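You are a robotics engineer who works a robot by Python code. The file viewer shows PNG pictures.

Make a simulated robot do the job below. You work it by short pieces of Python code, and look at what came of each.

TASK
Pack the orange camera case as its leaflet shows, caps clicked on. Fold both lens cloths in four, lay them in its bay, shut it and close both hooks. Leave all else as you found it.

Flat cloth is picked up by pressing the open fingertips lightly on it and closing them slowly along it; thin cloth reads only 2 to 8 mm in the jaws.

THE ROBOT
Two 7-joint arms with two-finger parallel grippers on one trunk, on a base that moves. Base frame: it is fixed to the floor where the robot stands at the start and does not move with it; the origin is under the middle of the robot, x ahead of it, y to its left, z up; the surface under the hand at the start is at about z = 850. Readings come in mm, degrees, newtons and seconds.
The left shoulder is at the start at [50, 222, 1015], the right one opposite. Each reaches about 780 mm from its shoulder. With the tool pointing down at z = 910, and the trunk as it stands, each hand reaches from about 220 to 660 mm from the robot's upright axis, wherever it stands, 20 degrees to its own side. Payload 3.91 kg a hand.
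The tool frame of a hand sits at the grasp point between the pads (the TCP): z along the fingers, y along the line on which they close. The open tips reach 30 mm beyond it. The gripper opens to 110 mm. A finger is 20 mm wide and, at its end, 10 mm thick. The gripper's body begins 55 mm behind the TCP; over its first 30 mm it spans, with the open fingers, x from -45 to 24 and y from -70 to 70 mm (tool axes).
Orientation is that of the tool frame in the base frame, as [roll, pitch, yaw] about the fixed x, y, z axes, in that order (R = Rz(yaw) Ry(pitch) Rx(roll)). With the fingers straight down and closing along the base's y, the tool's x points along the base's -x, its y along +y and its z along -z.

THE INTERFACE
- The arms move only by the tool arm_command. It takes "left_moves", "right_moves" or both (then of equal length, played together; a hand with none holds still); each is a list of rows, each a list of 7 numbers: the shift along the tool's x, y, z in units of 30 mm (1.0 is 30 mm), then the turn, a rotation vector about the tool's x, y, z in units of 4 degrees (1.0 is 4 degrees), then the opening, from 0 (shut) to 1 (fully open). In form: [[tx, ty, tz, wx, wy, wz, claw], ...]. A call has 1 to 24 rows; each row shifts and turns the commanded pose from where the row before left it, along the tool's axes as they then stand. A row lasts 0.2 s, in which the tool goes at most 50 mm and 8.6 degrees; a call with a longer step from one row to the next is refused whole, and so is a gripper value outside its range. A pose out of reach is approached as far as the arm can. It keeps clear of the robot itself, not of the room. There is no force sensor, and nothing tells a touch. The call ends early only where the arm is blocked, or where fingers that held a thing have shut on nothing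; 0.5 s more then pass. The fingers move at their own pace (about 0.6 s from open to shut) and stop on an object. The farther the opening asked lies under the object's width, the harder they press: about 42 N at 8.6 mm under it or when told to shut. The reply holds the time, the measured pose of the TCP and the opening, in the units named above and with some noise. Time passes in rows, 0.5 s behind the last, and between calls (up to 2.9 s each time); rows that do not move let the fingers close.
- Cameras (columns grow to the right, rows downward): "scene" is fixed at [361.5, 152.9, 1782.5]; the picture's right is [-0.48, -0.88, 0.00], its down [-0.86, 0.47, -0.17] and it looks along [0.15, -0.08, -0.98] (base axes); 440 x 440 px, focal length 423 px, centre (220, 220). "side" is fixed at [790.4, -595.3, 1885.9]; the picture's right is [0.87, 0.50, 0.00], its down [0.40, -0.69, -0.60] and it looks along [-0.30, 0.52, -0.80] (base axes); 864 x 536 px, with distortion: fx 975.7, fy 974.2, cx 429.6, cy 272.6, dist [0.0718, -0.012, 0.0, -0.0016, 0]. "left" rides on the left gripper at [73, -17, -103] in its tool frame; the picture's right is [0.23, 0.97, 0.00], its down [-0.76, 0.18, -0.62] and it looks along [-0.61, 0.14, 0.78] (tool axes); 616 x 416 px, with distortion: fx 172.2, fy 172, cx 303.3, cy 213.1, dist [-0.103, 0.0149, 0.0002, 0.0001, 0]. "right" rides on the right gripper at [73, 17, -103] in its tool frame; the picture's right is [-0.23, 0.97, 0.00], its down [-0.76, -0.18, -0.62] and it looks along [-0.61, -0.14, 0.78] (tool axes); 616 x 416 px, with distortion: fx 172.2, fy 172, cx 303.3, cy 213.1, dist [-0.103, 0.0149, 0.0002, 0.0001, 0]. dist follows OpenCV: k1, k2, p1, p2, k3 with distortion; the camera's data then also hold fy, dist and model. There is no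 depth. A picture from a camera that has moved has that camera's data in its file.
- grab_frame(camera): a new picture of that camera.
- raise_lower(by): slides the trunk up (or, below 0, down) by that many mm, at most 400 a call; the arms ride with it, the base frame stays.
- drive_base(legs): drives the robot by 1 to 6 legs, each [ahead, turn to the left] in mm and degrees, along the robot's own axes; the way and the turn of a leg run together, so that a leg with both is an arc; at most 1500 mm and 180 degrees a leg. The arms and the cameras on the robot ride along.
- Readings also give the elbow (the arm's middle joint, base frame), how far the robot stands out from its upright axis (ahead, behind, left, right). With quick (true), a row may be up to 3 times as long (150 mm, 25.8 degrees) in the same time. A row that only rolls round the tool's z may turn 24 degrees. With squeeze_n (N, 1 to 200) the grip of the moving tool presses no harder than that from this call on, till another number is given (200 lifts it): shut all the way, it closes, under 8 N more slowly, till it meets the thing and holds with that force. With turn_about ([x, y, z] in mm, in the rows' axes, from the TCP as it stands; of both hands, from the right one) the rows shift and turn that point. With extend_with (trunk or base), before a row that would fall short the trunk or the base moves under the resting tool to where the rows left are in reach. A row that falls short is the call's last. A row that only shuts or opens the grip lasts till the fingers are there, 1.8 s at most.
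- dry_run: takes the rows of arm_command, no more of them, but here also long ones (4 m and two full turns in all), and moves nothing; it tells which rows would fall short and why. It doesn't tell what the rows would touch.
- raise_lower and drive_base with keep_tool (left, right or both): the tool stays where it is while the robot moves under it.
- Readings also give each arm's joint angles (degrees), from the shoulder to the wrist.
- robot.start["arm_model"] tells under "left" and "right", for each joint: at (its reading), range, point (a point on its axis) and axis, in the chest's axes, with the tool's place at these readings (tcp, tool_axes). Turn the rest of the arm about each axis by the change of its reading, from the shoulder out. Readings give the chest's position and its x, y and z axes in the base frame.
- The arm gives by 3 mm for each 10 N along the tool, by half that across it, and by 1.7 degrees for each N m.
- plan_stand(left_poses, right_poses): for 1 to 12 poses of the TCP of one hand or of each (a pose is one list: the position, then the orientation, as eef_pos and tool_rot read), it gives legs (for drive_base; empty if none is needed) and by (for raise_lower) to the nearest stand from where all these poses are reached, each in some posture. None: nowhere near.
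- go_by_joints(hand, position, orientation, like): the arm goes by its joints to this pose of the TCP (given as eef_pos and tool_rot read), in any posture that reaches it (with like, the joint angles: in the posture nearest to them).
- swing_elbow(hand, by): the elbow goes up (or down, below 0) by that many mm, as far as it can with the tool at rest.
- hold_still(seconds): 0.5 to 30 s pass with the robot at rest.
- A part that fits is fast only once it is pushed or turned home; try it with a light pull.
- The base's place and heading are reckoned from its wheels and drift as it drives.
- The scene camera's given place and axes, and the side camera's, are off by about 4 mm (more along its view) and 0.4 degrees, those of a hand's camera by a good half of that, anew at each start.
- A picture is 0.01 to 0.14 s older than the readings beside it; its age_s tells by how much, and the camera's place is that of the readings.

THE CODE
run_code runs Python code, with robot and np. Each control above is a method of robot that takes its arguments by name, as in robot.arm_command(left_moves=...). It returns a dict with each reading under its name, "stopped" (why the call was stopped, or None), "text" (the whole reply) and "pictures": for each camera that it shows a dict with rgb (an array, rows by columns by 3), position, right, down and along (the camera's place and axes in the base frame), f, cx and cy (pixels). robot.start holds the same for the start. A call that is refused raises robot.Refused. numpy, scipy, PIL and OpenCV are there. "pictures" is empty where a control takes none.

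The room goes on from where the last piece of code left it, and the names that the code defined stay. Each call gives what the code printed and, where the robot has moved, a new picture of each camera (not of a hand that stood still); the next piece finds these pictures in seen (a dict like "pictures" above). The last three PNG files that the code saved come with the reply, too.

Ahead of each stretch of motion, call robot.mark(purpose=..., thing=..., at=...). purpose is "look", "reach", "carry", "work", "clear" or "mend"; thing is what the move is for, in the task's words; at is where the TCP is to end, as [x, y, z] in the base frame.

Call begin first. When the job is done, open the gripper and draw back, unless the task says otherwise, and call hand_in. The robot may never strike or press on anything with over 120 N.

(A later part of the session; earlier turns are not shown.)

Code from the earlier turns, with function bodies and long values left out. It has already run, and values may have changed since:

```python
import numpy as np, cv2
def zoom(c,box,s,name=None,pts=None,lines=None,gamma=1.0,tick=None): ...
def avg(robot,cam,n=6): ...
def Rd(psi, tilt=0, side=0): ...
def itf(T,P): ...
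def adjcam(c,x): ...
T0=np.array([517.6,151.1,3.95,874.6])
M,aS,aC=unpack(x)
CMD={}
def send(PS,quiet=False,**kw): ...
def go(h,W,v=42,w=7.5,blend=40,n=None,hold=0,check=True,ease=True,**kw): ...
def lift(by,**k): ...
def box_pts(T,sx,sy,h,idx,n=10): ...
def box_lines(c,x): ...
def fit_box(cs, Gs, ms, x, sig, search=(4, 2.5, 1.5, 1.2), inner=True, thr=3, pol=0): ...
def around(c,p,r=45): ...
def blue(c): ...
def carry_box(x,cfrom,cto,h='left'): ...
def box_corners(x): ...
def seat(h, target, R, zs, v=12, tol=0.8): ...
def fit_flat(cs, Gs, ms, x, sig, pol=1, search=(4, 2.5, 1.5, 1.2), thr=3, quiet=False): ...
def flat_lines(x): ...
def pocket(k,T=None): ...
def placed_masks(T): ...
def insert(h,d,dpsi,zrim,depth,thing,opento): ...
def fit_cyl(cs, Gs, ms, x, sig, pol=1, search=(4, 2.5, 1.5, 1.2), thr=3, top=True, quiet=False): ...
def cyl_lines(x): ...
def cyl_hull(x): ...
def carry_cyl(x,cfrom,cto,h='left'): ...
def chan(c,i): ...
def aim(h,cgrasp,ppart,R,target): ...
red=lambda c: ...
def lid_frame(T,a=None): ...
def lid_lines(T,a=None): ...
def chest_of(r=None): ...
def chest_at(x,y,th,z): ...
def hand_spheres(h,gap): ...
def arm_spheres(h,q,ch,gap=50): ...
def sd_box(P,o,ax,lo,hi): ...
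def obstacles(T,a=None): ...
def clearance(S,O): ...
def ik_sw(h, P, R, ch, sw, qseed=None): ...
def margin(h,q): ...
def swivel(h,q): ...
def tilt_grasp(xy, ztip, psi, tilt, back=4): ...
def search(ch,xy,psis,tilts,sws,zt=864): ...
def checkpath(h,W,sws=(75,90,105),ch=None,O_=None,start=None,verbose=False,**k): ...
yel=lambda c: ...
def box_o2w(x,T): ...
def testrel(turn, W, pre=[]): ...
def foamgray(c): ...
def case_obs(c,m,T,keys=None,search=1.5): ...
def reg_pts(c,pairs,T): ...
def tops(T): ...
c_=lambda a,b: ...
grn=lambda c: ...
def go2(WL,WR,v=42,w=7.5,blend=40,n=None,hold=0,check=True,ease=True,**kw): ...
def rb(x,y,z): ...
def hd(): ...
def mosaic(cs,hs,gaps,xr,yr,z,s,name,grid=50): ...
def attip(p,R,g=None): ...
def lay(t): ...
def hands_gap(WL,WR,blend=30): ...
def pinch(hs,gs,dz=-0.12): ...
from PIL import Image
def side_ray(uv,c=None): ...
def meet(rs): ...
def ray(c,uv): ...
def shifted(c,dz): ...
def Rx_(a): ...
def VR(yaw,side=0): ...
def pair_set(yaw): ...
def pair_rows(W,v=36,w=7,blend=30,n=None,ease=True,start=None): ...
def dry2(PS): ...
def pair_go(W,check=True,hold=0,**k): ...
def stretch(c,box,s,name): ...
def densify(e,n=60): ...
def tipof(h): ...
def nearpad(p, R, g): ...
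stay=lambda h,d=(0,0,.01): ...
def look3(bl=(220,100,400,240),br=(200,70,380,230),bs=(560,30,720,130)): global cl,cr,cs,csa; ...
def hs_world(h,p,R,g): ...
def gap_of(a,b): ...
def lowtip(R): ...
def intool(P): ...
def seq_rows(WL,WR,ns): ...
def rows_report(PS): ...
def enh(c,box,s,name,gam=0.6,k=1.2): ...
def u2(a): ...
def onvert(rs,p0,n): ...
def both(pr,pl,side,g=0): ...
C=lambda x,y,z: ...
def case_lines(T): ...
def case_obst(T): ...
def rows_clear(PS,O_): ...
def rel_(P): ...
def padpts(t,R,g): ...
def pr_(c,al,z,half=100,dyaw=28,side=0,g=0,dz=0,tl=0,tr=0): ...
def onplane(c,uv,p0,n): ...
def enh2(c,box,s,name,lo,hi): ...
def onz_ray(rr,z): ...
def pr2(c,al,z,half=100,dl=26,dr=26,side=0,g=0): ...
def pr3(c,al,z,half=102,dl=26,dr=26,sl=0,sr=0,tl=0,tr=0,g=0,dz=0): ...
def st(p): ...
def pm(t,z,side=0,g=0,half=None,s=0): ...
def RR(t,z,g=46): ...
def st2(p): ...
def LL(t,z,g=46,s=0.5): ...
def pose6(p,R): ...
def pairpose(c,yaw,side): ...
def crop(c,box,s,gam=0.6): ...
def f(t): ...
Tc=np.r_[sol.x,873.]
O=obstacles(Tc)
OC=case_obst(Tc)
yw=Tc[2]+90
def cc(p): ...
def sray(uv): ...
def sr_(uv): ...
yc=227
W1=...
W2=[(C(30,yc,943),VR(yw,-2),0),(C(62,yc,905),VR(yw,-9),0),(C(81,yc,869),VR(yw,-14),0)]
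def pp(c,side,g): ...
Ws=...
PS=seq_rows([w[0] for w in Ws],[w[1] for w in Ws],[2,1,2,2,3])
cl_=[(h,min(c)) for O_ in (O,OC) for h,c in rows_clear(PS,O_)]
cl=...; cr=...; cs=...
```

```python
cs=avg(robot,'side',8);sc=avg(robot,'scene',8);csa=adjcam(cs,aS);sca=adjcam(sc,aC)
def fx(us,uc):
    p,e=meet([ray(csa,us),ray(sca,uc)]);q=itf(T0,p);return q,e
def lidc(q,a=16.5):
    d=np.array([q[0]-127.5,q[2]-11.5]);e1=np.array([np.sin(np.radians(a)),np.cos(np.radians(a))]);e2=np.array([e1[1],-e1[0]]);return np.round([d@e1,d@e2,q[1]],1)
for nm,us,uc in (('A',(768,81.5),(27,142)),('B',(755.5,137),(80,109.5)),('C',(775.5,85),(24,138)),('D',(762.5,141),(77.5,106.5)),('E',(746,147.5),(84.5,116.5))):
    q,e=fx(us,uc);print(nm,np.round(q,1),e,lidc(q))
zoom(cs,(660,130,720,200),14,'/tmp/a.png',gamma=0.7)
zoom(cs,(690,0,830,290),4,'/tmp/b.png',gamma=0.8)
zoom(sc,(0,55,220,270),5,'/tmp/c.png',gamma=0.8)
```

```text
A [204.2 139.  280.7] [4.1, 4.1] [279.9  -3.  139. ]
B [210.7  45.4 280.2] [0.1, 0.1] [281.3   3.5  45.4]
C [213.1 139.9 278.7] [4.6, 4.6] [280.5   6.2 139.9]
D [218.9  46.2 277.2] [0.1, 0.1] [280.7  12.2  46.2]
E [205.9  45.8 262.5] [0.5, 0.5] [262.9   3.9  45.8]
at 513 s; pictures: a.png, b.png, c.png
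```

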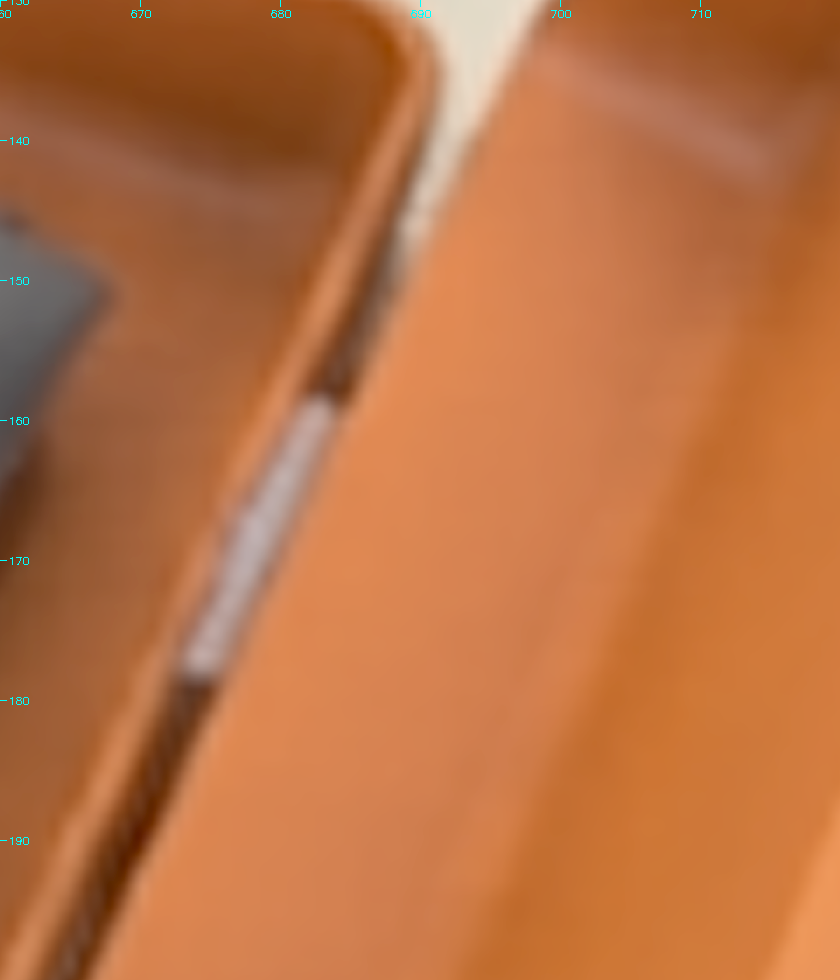

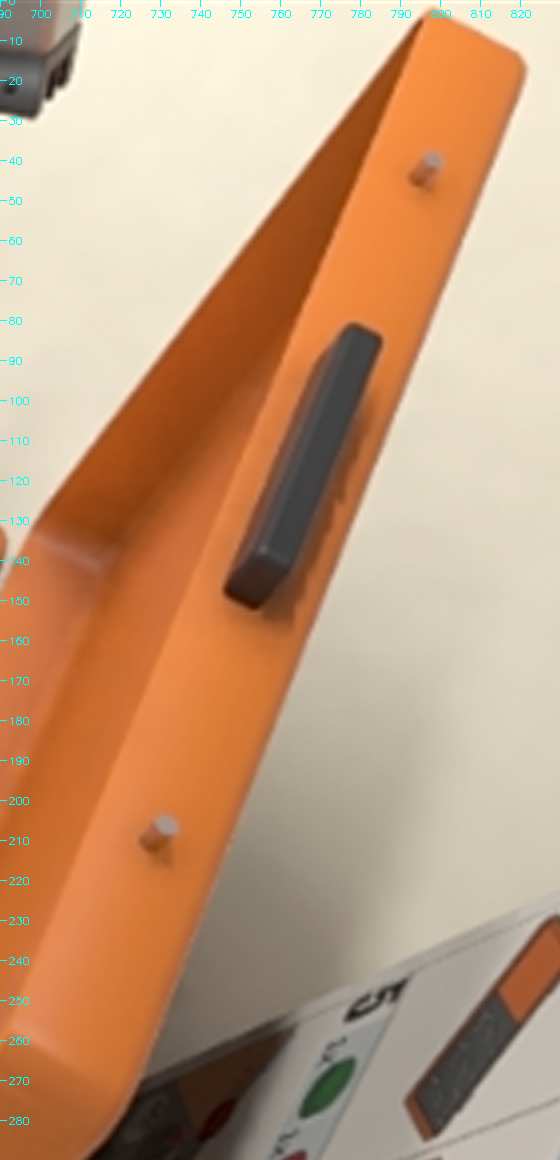

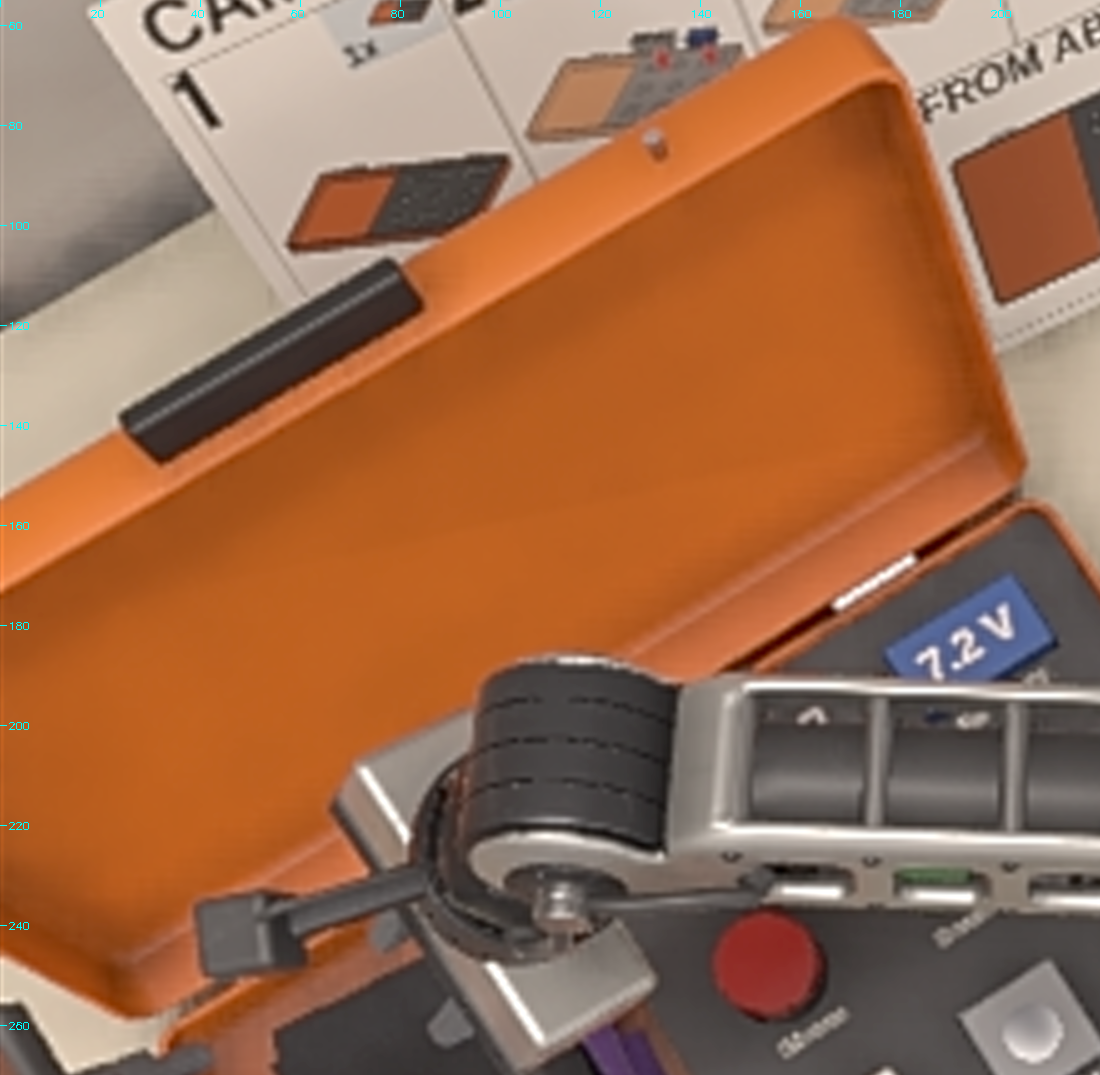

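```python
p,e=meet([ray(cl,(341.2,152.7)),ray(cr,(343,141.7))]);print('hinge',cc(p),np.round(itf(Tc,p),1),e)
psi=Tc[2]
HG=np.array([128.5,884.5])
def hpt(th,r=274,e2=8,y=95):
    t=np.radians(th);return C(HG[0]-r*np.cos(t)+e2*np.sin(t),y,HG[1]+r*np.sin(t)+e2*np.cos(t))
def hpose(P,p,g,back=0,inset=8):
    R=Rd(psi,90-p,0);return attip(P+(inset-back)*R[:,2],R,g)
WR=[attip(C(10,140,1070),Rd(psi-50,0,0),70),attip(C(70,100,1185),Rd(psi-8,38,0),105),hpose(hpt(106.5),42,110,75)]
WL=[attip(C(0,310,1050),Rd(psi-70,10,0),34),attip(C(-120,320,1010),Rd(psi-25,8,0),36),attip(C(-185,292,955),Rd(psi,8,0),36)]
PS=seq_rows(WL,WR,[8,8,6]);print(dry2(PS)[:400]);print([round(gap_of(a,b)[0]) for a,b in zip(PS['left'],PS['right'])])
for O_ in (O,OC): print([(h,min(c)) for h,c in rows_clear(PS,O_)])
ths=np.linspace(106.5,0,12);ps=np.interp(ths,[0,30,65,106.5],[38,48,54,42])
arc=[hpose(hpt(t),p_,100) for t,p_ in zip(ths,ps)]
PS2=seq_rows(WL+[WL[-1]]*12,WR+arc,[3,3,3]+[1]*12);print(dry2(PS2)[:400]);print([round(gap_of(a,b)[0]) for a,b in zip(PS2['left'],PS2['right'])])
```

```text
hinge [130. 233. 887.] [130.3 233.4  14.1] [0.5, 0.5]
every row is in reach
[60, 58, 56, 55, 55, 55, 57, 60, 66, 70, 75, 81, 91, 103, 117, 133, 142, 153, 166, 181, 198, 216]
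[('left', (72, 'lid left')), ('right', (58, 'handle'))]
[('left', (72, 'lid left')), ('right', (58, 'handle'))]
right hand would fall short: row 20 (row 20: joint 4 at its end (1 is at the shoulder); short by 45.0 mm and 3.0 degrees; another posture of the arm reaches the last pose; with extend_with the robot looks for a place from which the rows are in reach)
[57, 55, 60, 73, 95, 133, 153, 181, 216, 245, 222, 189, 159, 134, 115, 93, 70, 51, 49, 55, 84]
at 513 s; pictures: scene, side
```

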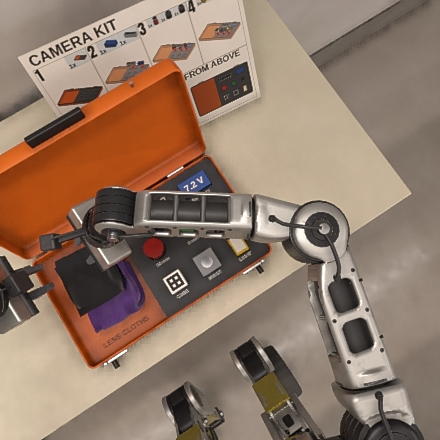

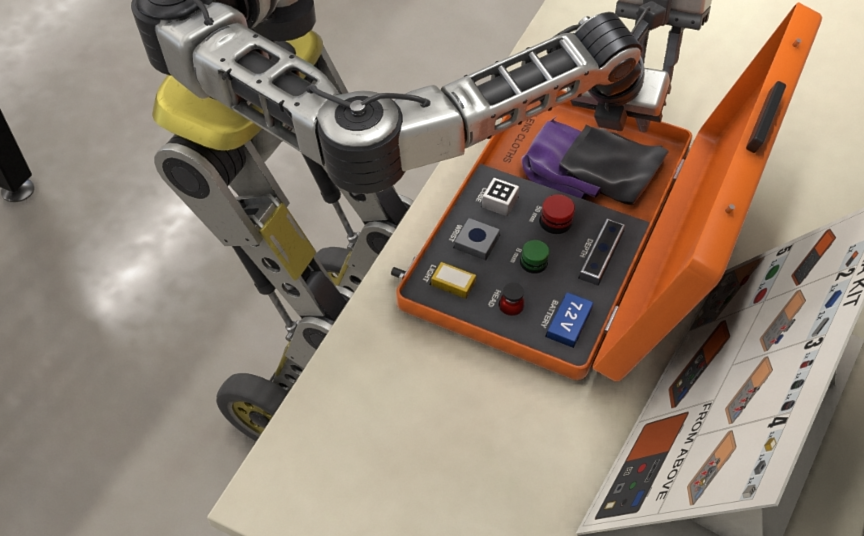

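```python
HG=np.array([130.,885.])
pfun=lambda t:np.interp(t,[0,30,65,106.5],[62,63,58,42])
arc=[hpose(hpt(t),pfun(t),100) for t in ths]
PS2=seq_rows(WL+[WL[-1]]*12,WR+arc,[3,3,3]+[1]*12);t_=dry2(PS2);print(t_[:400]);print([round(gap_of(a,b)[0]) for a,b in zip(PS2['left'],PS2['right'])])
if 'every row' in t_:
    robot.mark(purpose='reach',thing='lid of the camera case, by its handle',at=[float(v) for v in WR[-1][0]])
    r=go2(WL,WR,v=40,w=8,blend=45)
    cl=avg(robot,'left',5);cr=avg(robot,'right',6);crH1=cr
    zoom(cr,(200,90,410,230),5,'/tmp/b.png',gamma=0.7,pts=[hpt(106.5,r_,e_,y_) for r_ in (262,281) for e_ in (3.5,12.5) for y_ in (46,145)])
    zoom(cl,(220,110,400,250),6,'/tmp/a.png',gamma=0.7)
```

```text
every row is in reach
[57, 55, 60, 73, 95, 133, 153, 181, 216, 246, 223, 191, 163, 138, 119, 103, 84, 59, 49, 50, 66]
left t 516.7 pos [314.6 435.4 985.1] d [-0.26  0.03  0.39] dang 0.25 psi 3.9 gap 35.1 q [ 91  45 -85 141  86 -94  96] elbow [ 281.  722. 1157.] chest z 1152.2 
right t 516.7 pos [ 658.4  259.8 1210.1] d [ 0.27 -0.69  0.25] dang 0.12 psi 3.8 gap 109.9 q [ 116   17  -94   72 -108   73 -122] elbow [ 359.   17. 1276.] chest z 1152.2
at 517 s; pictures: scene, right, left, side, b.png, a.png
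```

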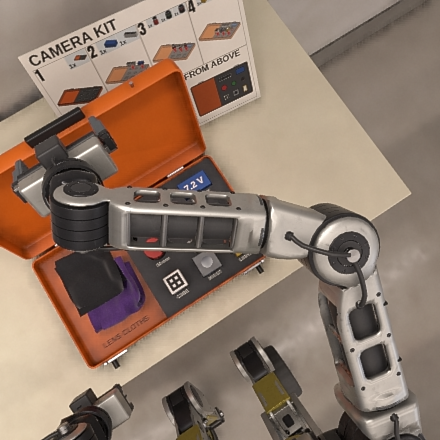

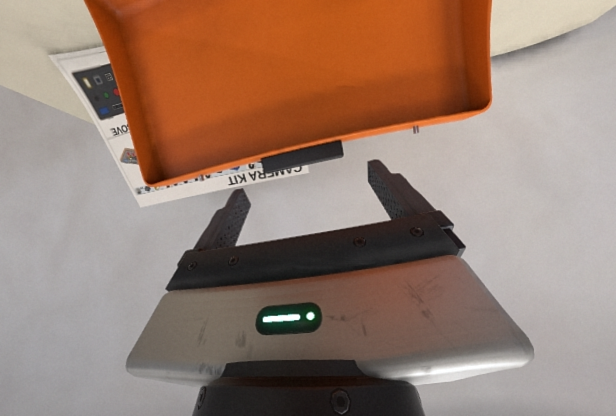

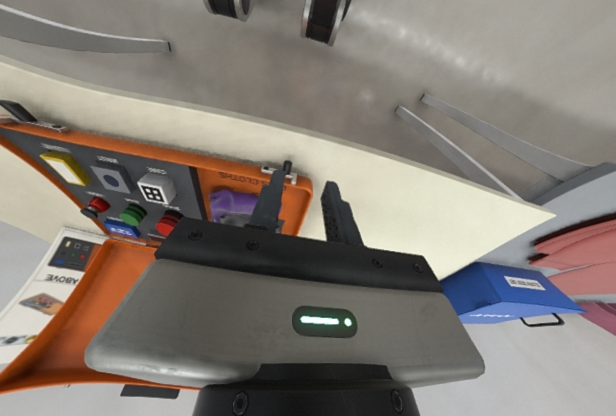

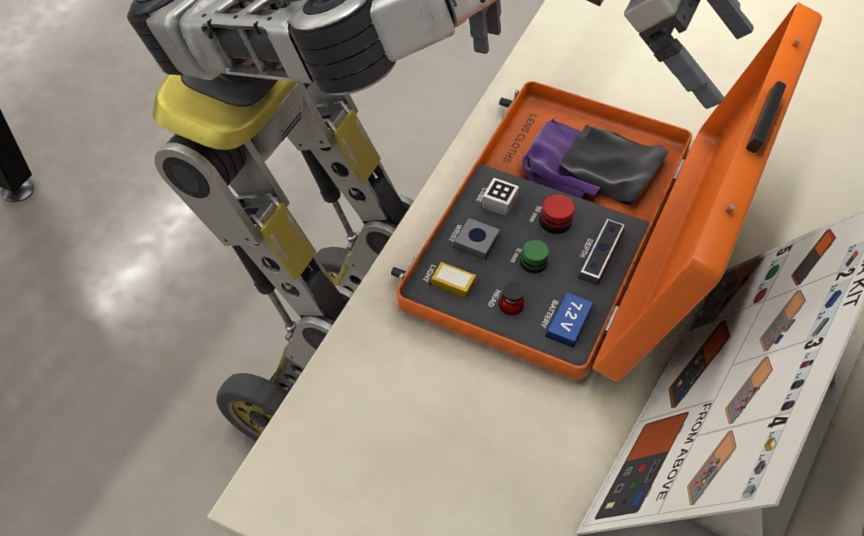

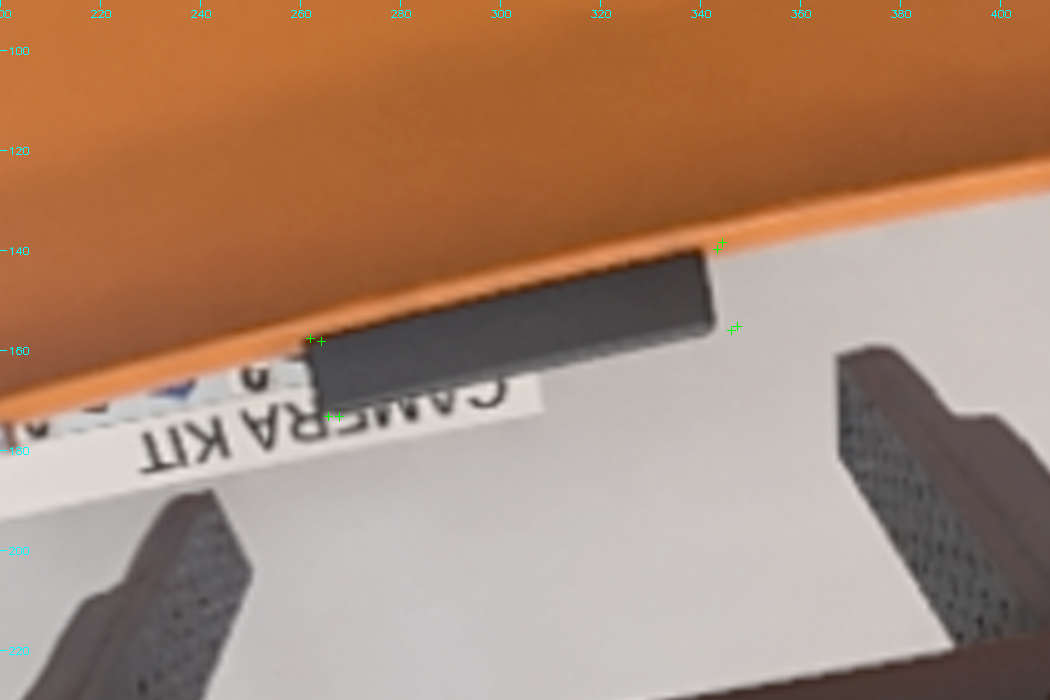

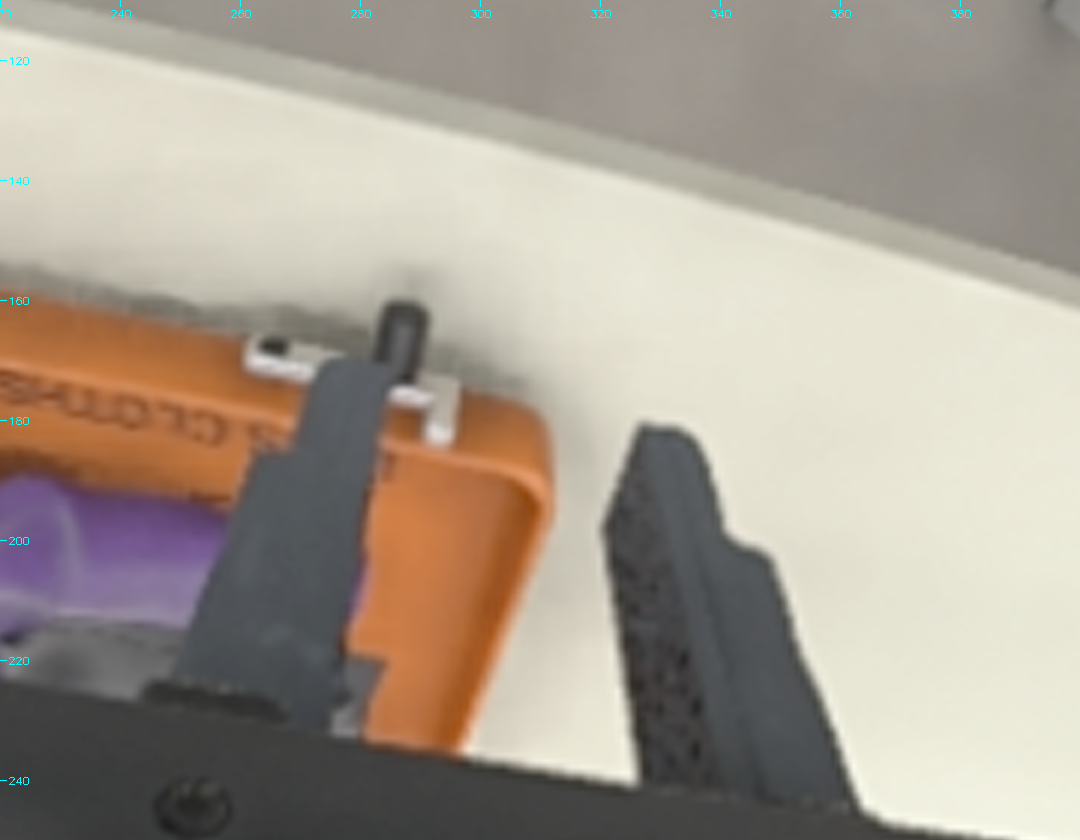

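```python
t=np.radians(106.5);nrm=hpt(106.5,270,9)-hpt(106.5,270,8);P0=hpt(106.5,270,3.5)
def lidc2(p):
    q=itf(Tc,p);d=np.array([q[0]-HG[0],p[2]-HG[1]]);return np.round([d@[-np.cos(t),np.sin(t)],d@[np.sin(t),np.cos(t)],q[1]],1)
for uv in [(261,158),(263.7,173.3),(340.5,139.7),(343,155)]: print(uv,lidc2(onplane(cr,uv,P0,nrm)))
for us,ur in (((768,81.5),(343,155)),((755.5,137),(263.7,173.3)),((746,147.5),(261,158))):
    p,e=meet([sr_(us),ray(cr,ur)]);print(lidc2(p),e)
P00=hpt(106.5,270,0)
for uv in [(143,184),(491,104),(300,146),(400,124)]: print(uv,lidc2(onplane(cr,uv,P00,nrm)))
```

```text
(261, 158) [262.2   3.5  44.7]
(263.7, 173.3) [280.6   3.5  43.5]
(340.5, 139.7) [262.5   3.5 140.4]
(343, 155) [279.8   3.5 140.2]
[278.7  -7.9 137.2] [2.3, 2.3]
[280.9   1.1  44.4] [0.1, 0.1]
[262.3   1.3  45.2] [0.3, 0.3]
(143, 184) [ 252.8    0.  -137.8]
(491, 104) [254.3  -0.  312.7]
(300, 146) [260.    0.   94.1]
(400, 124) [259.  -0. 207.]
at 517 s; pictures: none, as the robot has not moved
```

```python
p,e=meet([sr_((777.8,80.7)),ray(cr,(343,155))]);print(lidc2(p),e)
yH=92.3
def hp(th,g,back=0): return hpose(hpt(th,277.5,7.5,yH),pfun(th),g,back,9)
robot.mark(purpose='reach',thing='lid of the camera case, by its handle',at=[float(v) for v in hp(106.5,110)[0]])
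r=go('right',[hp(106.5,110,30),hp(106.5,110)],v=20)
cr=avg(robot,'right',4);cs=avg(robot,'side',3)
zoom(cr,(200,120,420,240),5,'/tmp/b.png',gamma=0.7);zoom(cs,(700,30,820,170),7,'/tmp/c.png',gamma=0.7)
```

```text
[280.3   0.8 140.1] [0.4, 0.4]
right t 518.4 pos [ 716.1  261.3 1163.2] d [-0.58 -0.33  0.21] dang 0.11 psi 3.7 gap 109.9 q [ 109   11  -96   57 -109   65 -128] elbow [ 376.   48. 1245.] chest z 1152.2
at 518 s; pictures: scene, right, side, b.png, c.png
```

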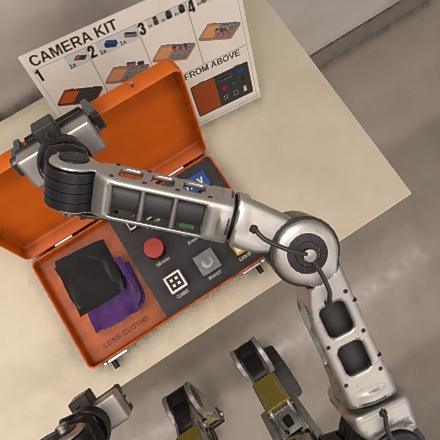

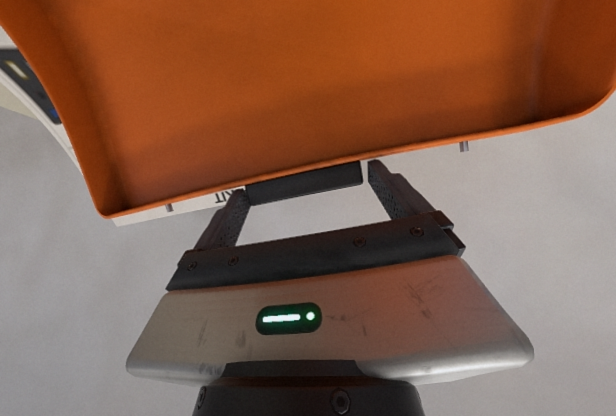

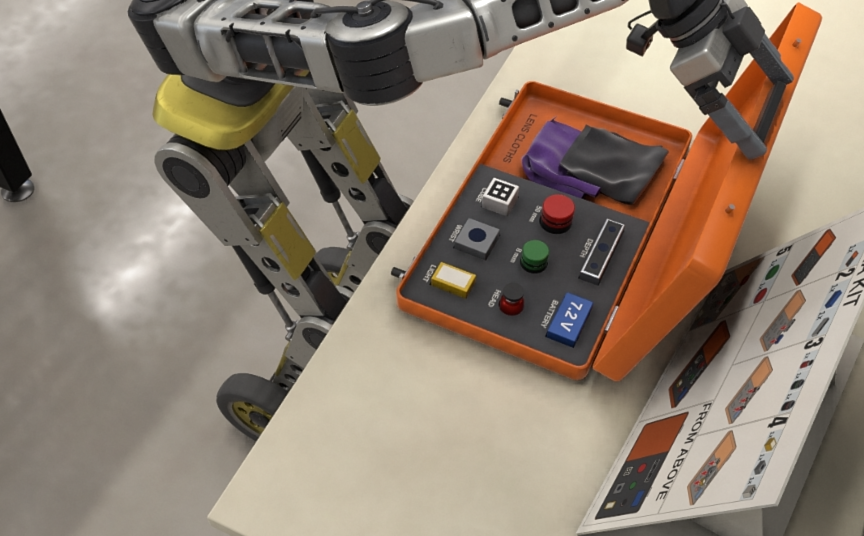

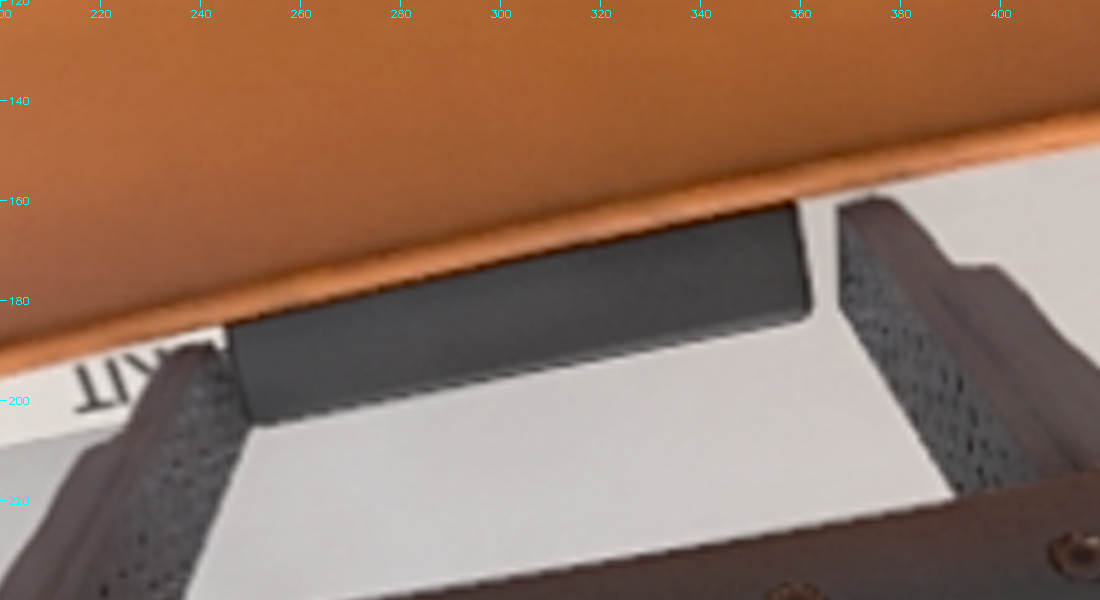

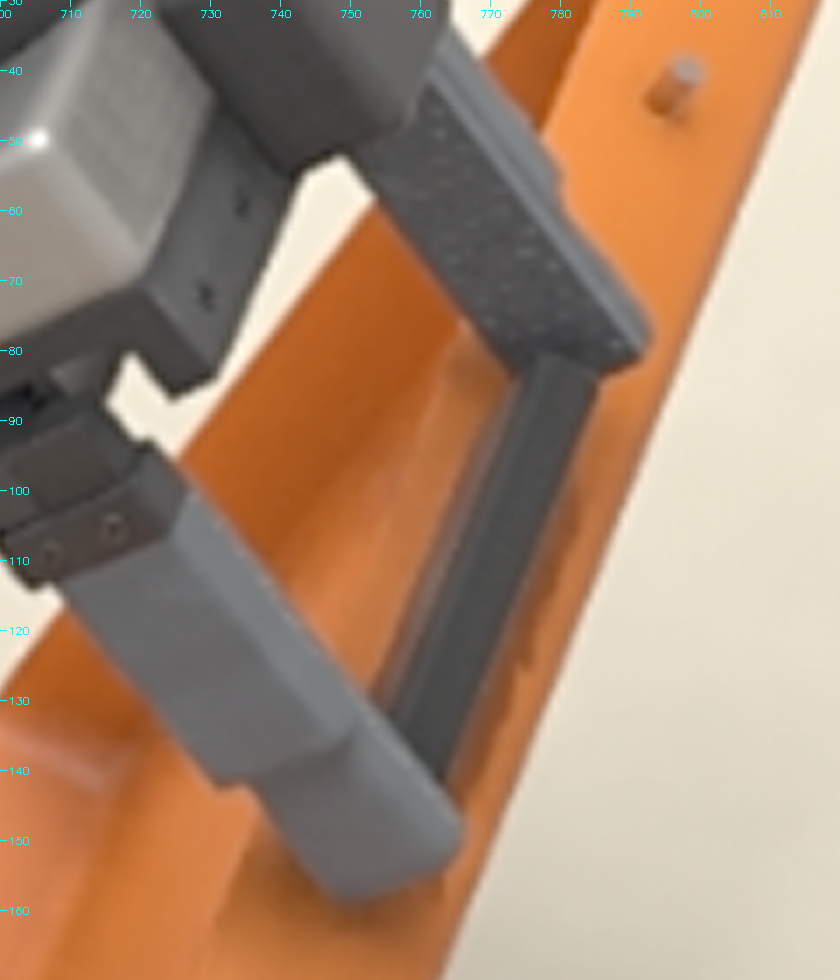

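```python
Ps=[meet([ray(crH1,a),ray(cr,b)])[0] for a,b in (((261,158),(245,184.5)),((263.7,173.3),(250,205.5)),((340.5,139.7),(359,160)),((343,155),(362,182.5)))]
print([lidc2(p).tolist() for p in Ps],[lidc2(onplane(cr,uv,P0,nrm)).tolist() for uv in ((245,184.5),(250,205.5),(359,160),(362,182.5))])
robot.mark(purpose='work',thing='lid of the camera case, grip its handle',at=[float(v) for v in CMD['right'][0]])
r=send({'right':[(CMD['right'][0],CMD['right'][1],80)]},squeeze_n=22)
```

```text
[[261.4, 8.4, 43.1], [280.3, 9.7, 41.6], [261.5, 9.6, 141.3], [279.5, 7.4, 140.6]] [[261.5, 3.5, 45.3], [279.8, 3.5, 44.7], [261.6, 3.5, 140.0], [279.2, 3.5, 139.7]]
right t 519.1 pos [ 716.4  260.5 1163.1] d [-0.28 -1.13  0.11] dang 0.19 psi 3.6 gap 99.9 q [ 109   11  -96   57 -109   65 -129] elbow [ 376.   48. 1244.] chest z 1152.2
at 519 s; pictures: scene, right, side
```

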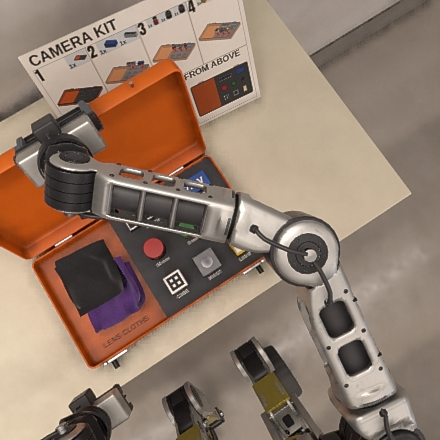

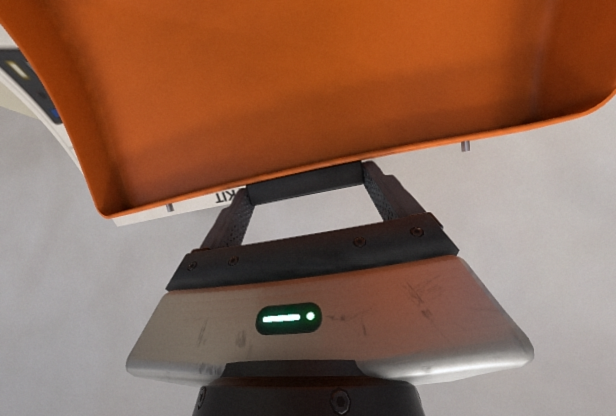

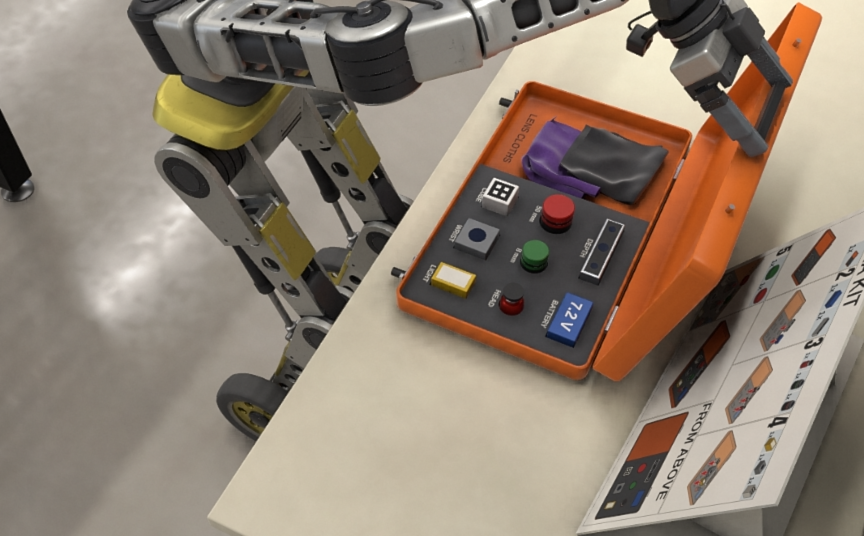

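```python
yH=91.8
def arcrows(t0,t1,n,ease0=True,ease1=True,g=80):
    u=np.arange(1,n+1)/n
    if ease0 and ease1: f=u*u*(3-2*u)*0.6+0.4*u
    elif ease0: f=0.6*(1.5*u**2-0.5*u**3)+0.4*u
    else: f=u
    return [hp(t0+(t1-t0)*x,g) for x in f]
robot.mark(purpose='work',thing='lid of the camera case, shut it',at=[float(v) for v in hp(0,80)[0]])
r=send({'right':arcrows(106.5,55,10)})
```

```text
right t 521.5 pos [ 482.9  247.6 1133.6] d [-0.21  1.81 -1.1 ] dang 0.64 psi 3.4 gap 99.9 q [117  29 -92 110 -94  88 -99] elbow [ 340.  -43. 1275.] chest z 1151.7
at 522 s; pictures: scene, right, side
```

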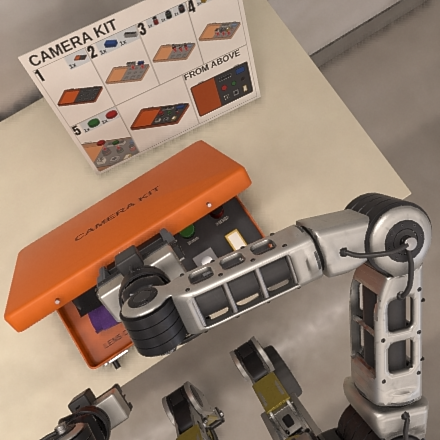

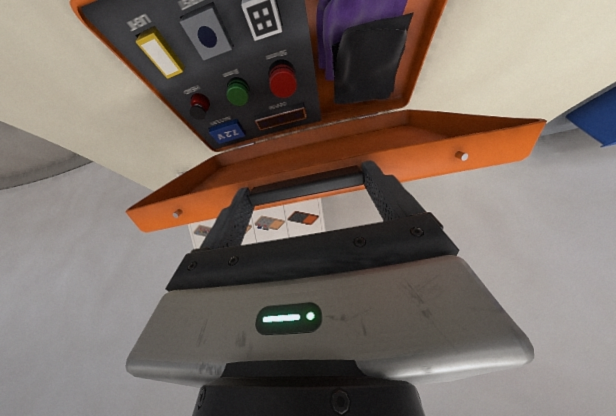

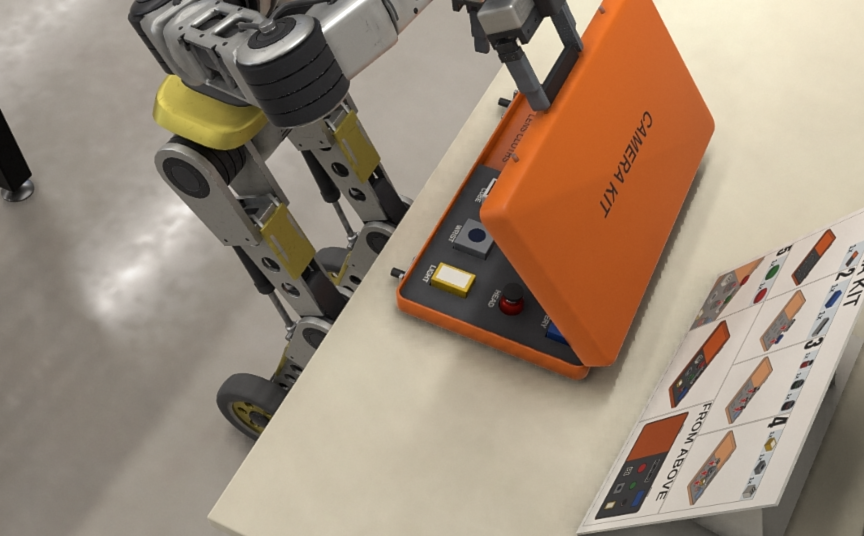

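```python
sc=avg(robot,'scene',10);cs=avg(robot,'side',10);cr=avg(robot,'right',5)
def rect(c,pts,w,h,name):
    Hm=cv2.getPerspectiveTransform(np.float32(pts),np.float32([[0,0],[w,0],[w,h],[0,h]]))
    im=cv2.warpPerspective(c['rgb'].astype(np.uint8),Hm,(w,h),flags=cv2.INTER_CUBIC);Image.fromarray(im).save(name)
zoom(sc,(10,0,270,185),5,'/tmp/a.png')
zoom(cs,(570,200,864,536),3,'/tmp/b.png')
Image.fromarray(crop(cr,(60,0,450,160),3,0.8)[::-1,::-1]).save('/tmp/c.png')
```

```text
at 522 s; pictures: a.png, b.png, c.png
```

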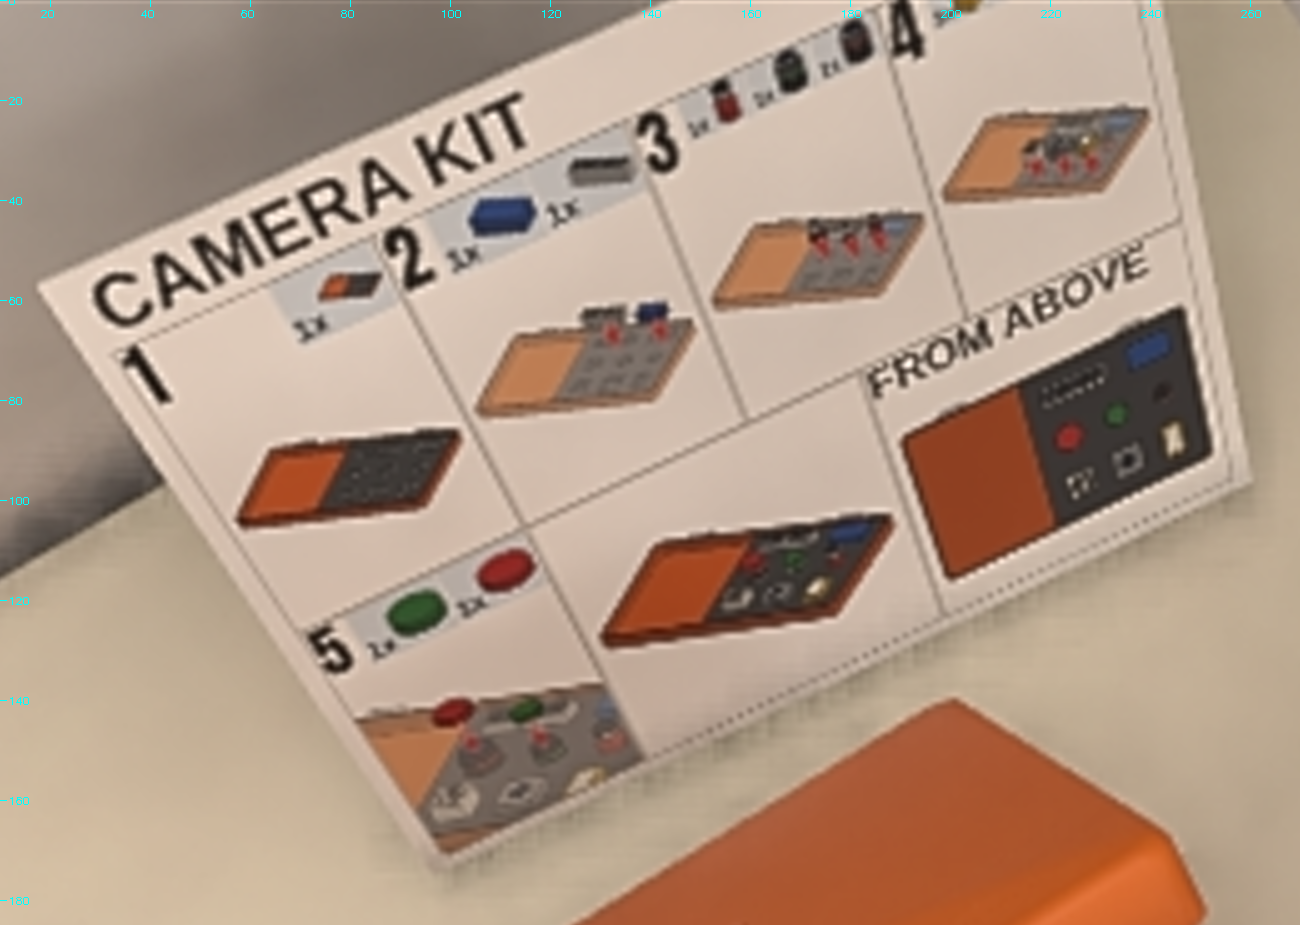

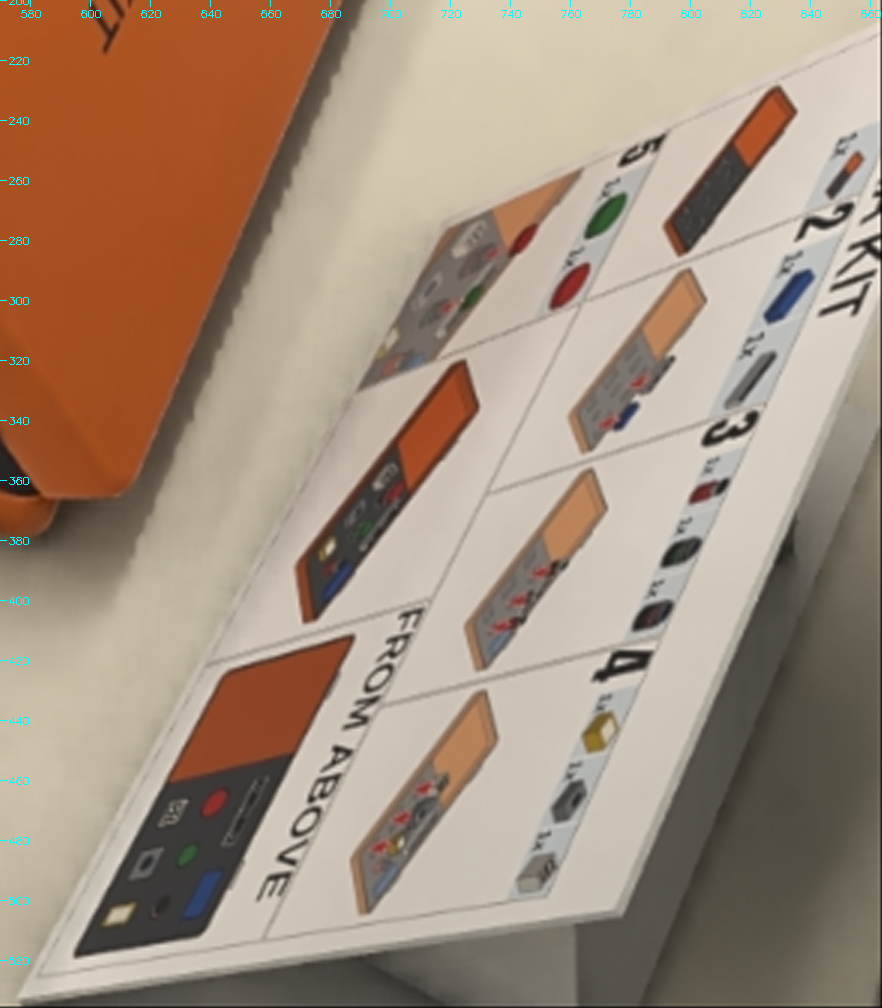

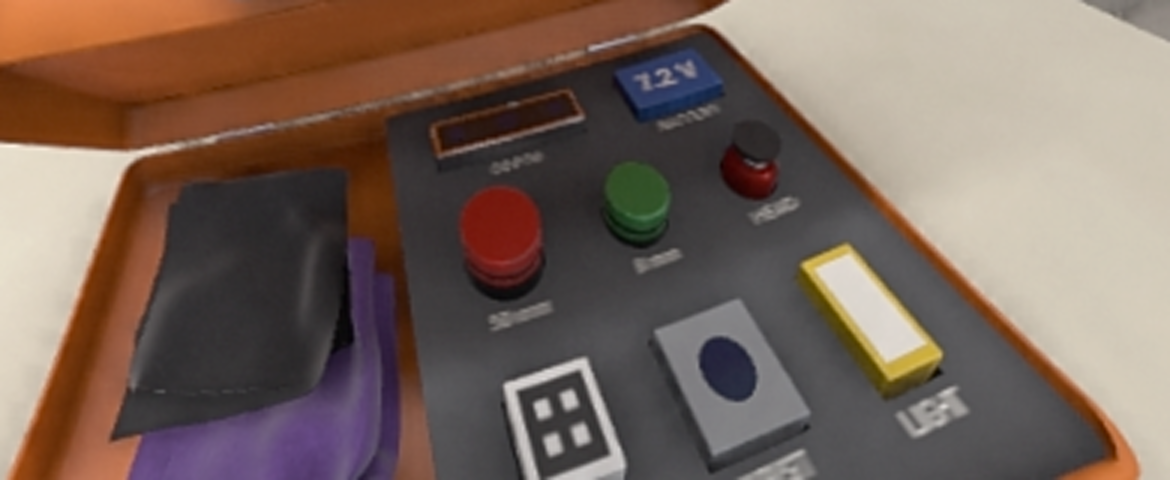

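```python
def hp(th,g,back=0):
    t_=np.radians(th);x=HG[0]-277.5*np.cos(t_);y=91.2+(210-x)*0.0105
    R=Rd(psi-0.5,90-pfun(th),0);P=hpt(th,277.0,7.5,y);return attip(P+(9-back)*R[:,2],R,g)
rows=arcrows(55,2.5,12)
PSr={'right':rows,'left':[CMD['left']]*len(rows)};print(dry2(PSr)[:200],[round(gap_of(a,b)[0]) for a,b in zip(PSr['left'],PSr['right'])])
r=send({'right':rows})
cl=avg(robot,'left',4);cr=avg(robot,'right',4)
zoom(cl,(130,110,350,230),5,'/tmp/a.png',gamma=0.7);zoom(cr,(100,90,520,260),3,'/tmp/b.png',gamma=0.7)
```

```text
every row is in reach [110, 104, 95, 87, 71, 58, 51, 49, 49, 50, 55, 60]
right t 524.3 pos [360.9 240.4 922.6] d [ 0.27 -0.59 -0.53] dang 0.39 psi 3.3 gap 99.9 q [  99   24 -113  137 -125   84  -60] elbow [ 377.  -15. 1187.] chest z 1152.1
at 524 s; pictures: scene, right, side, a.png, b.png
```

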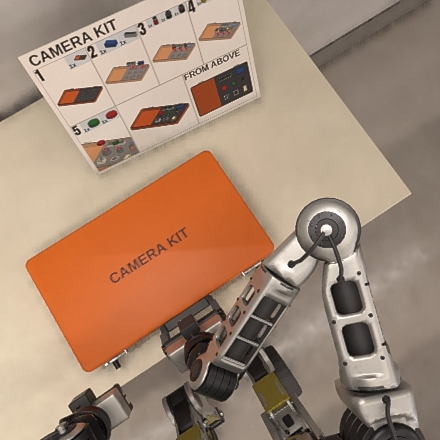

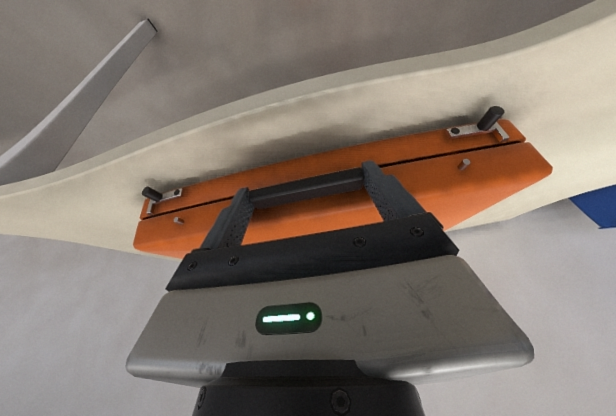

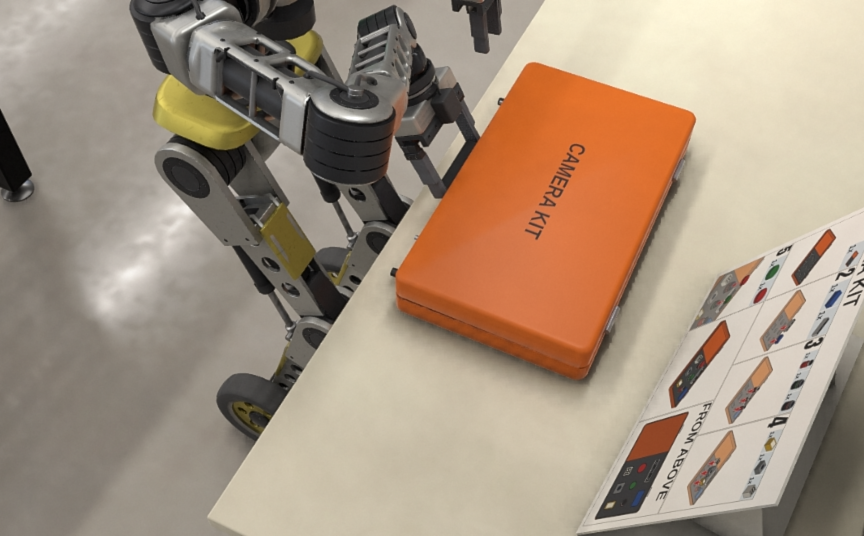

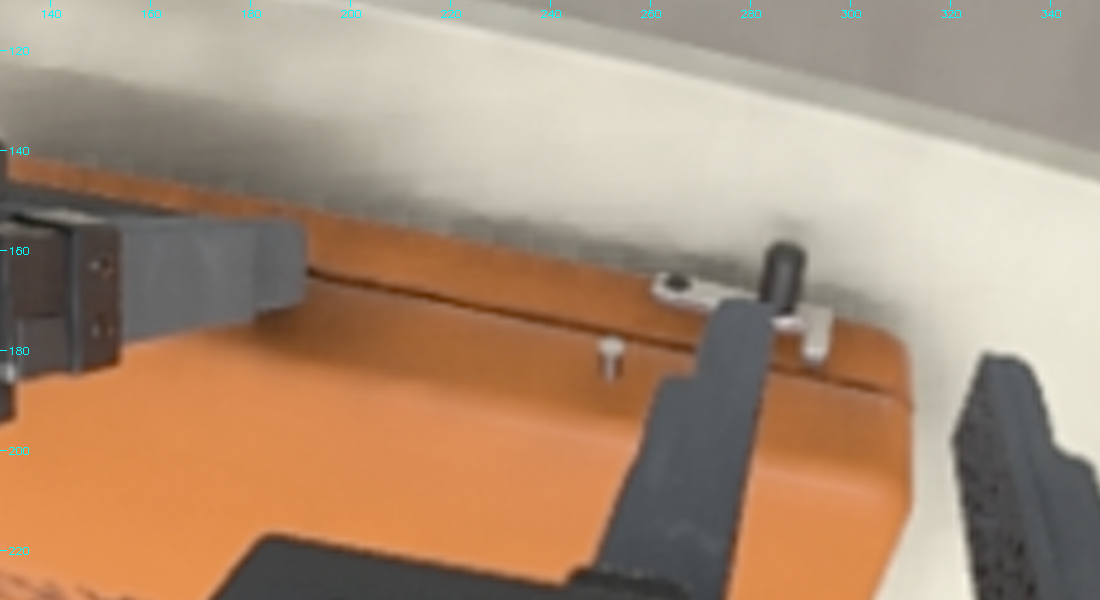

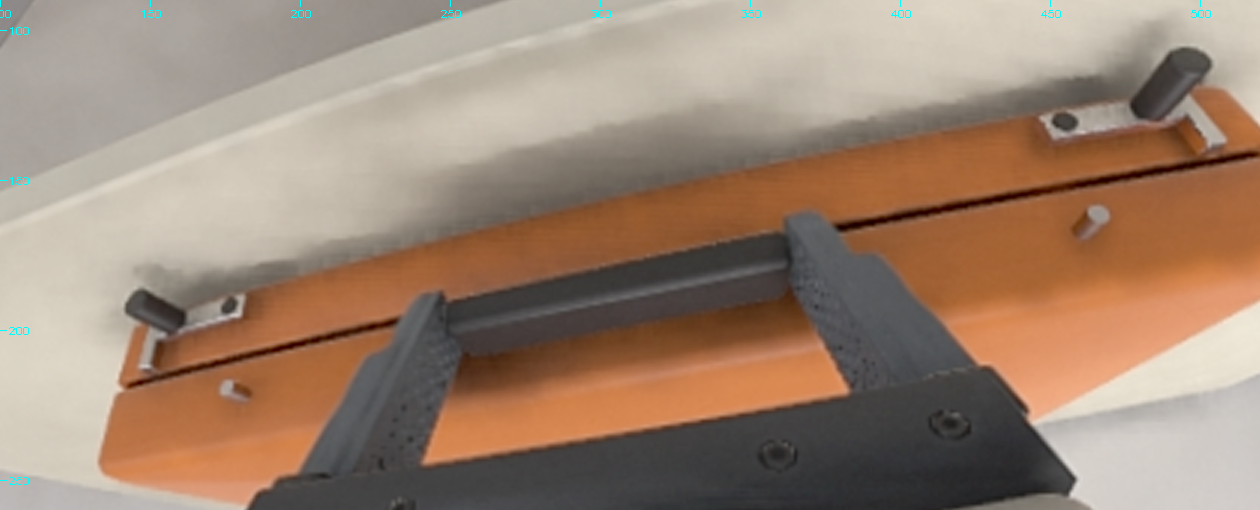

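```python
r=send({'right':[hp(t_,80) for t_ in (2.1,1.7,1.3)]})
cl=avg(robot,'left',4);cr=avg(robot,'right',4);cs=avg(robot,'side',3)
zoom(cl,(200,140,330,215),8,'/tmp/a.png',gamma=0.7);zoom(cr,(100,90,540,260),3,'/tmp/b.png',gamma=0.7);zoom(cs,(385,250,505,350),8,'/tmp/c.png',gamma=0.7)
```

```text
right t 525.2 pos [360.6 240.4 918.7] d [ 0.34 -0.57  1.37] dang 0.64 psi 3.3 gap 99.9 q [  98   23 -114  137 -126   84  -60] elbow [ 378.   -14.  1184.1] chest z 1152.2
at 525 s; pictures: scene, right, side, a.png, b.png, c.png
```

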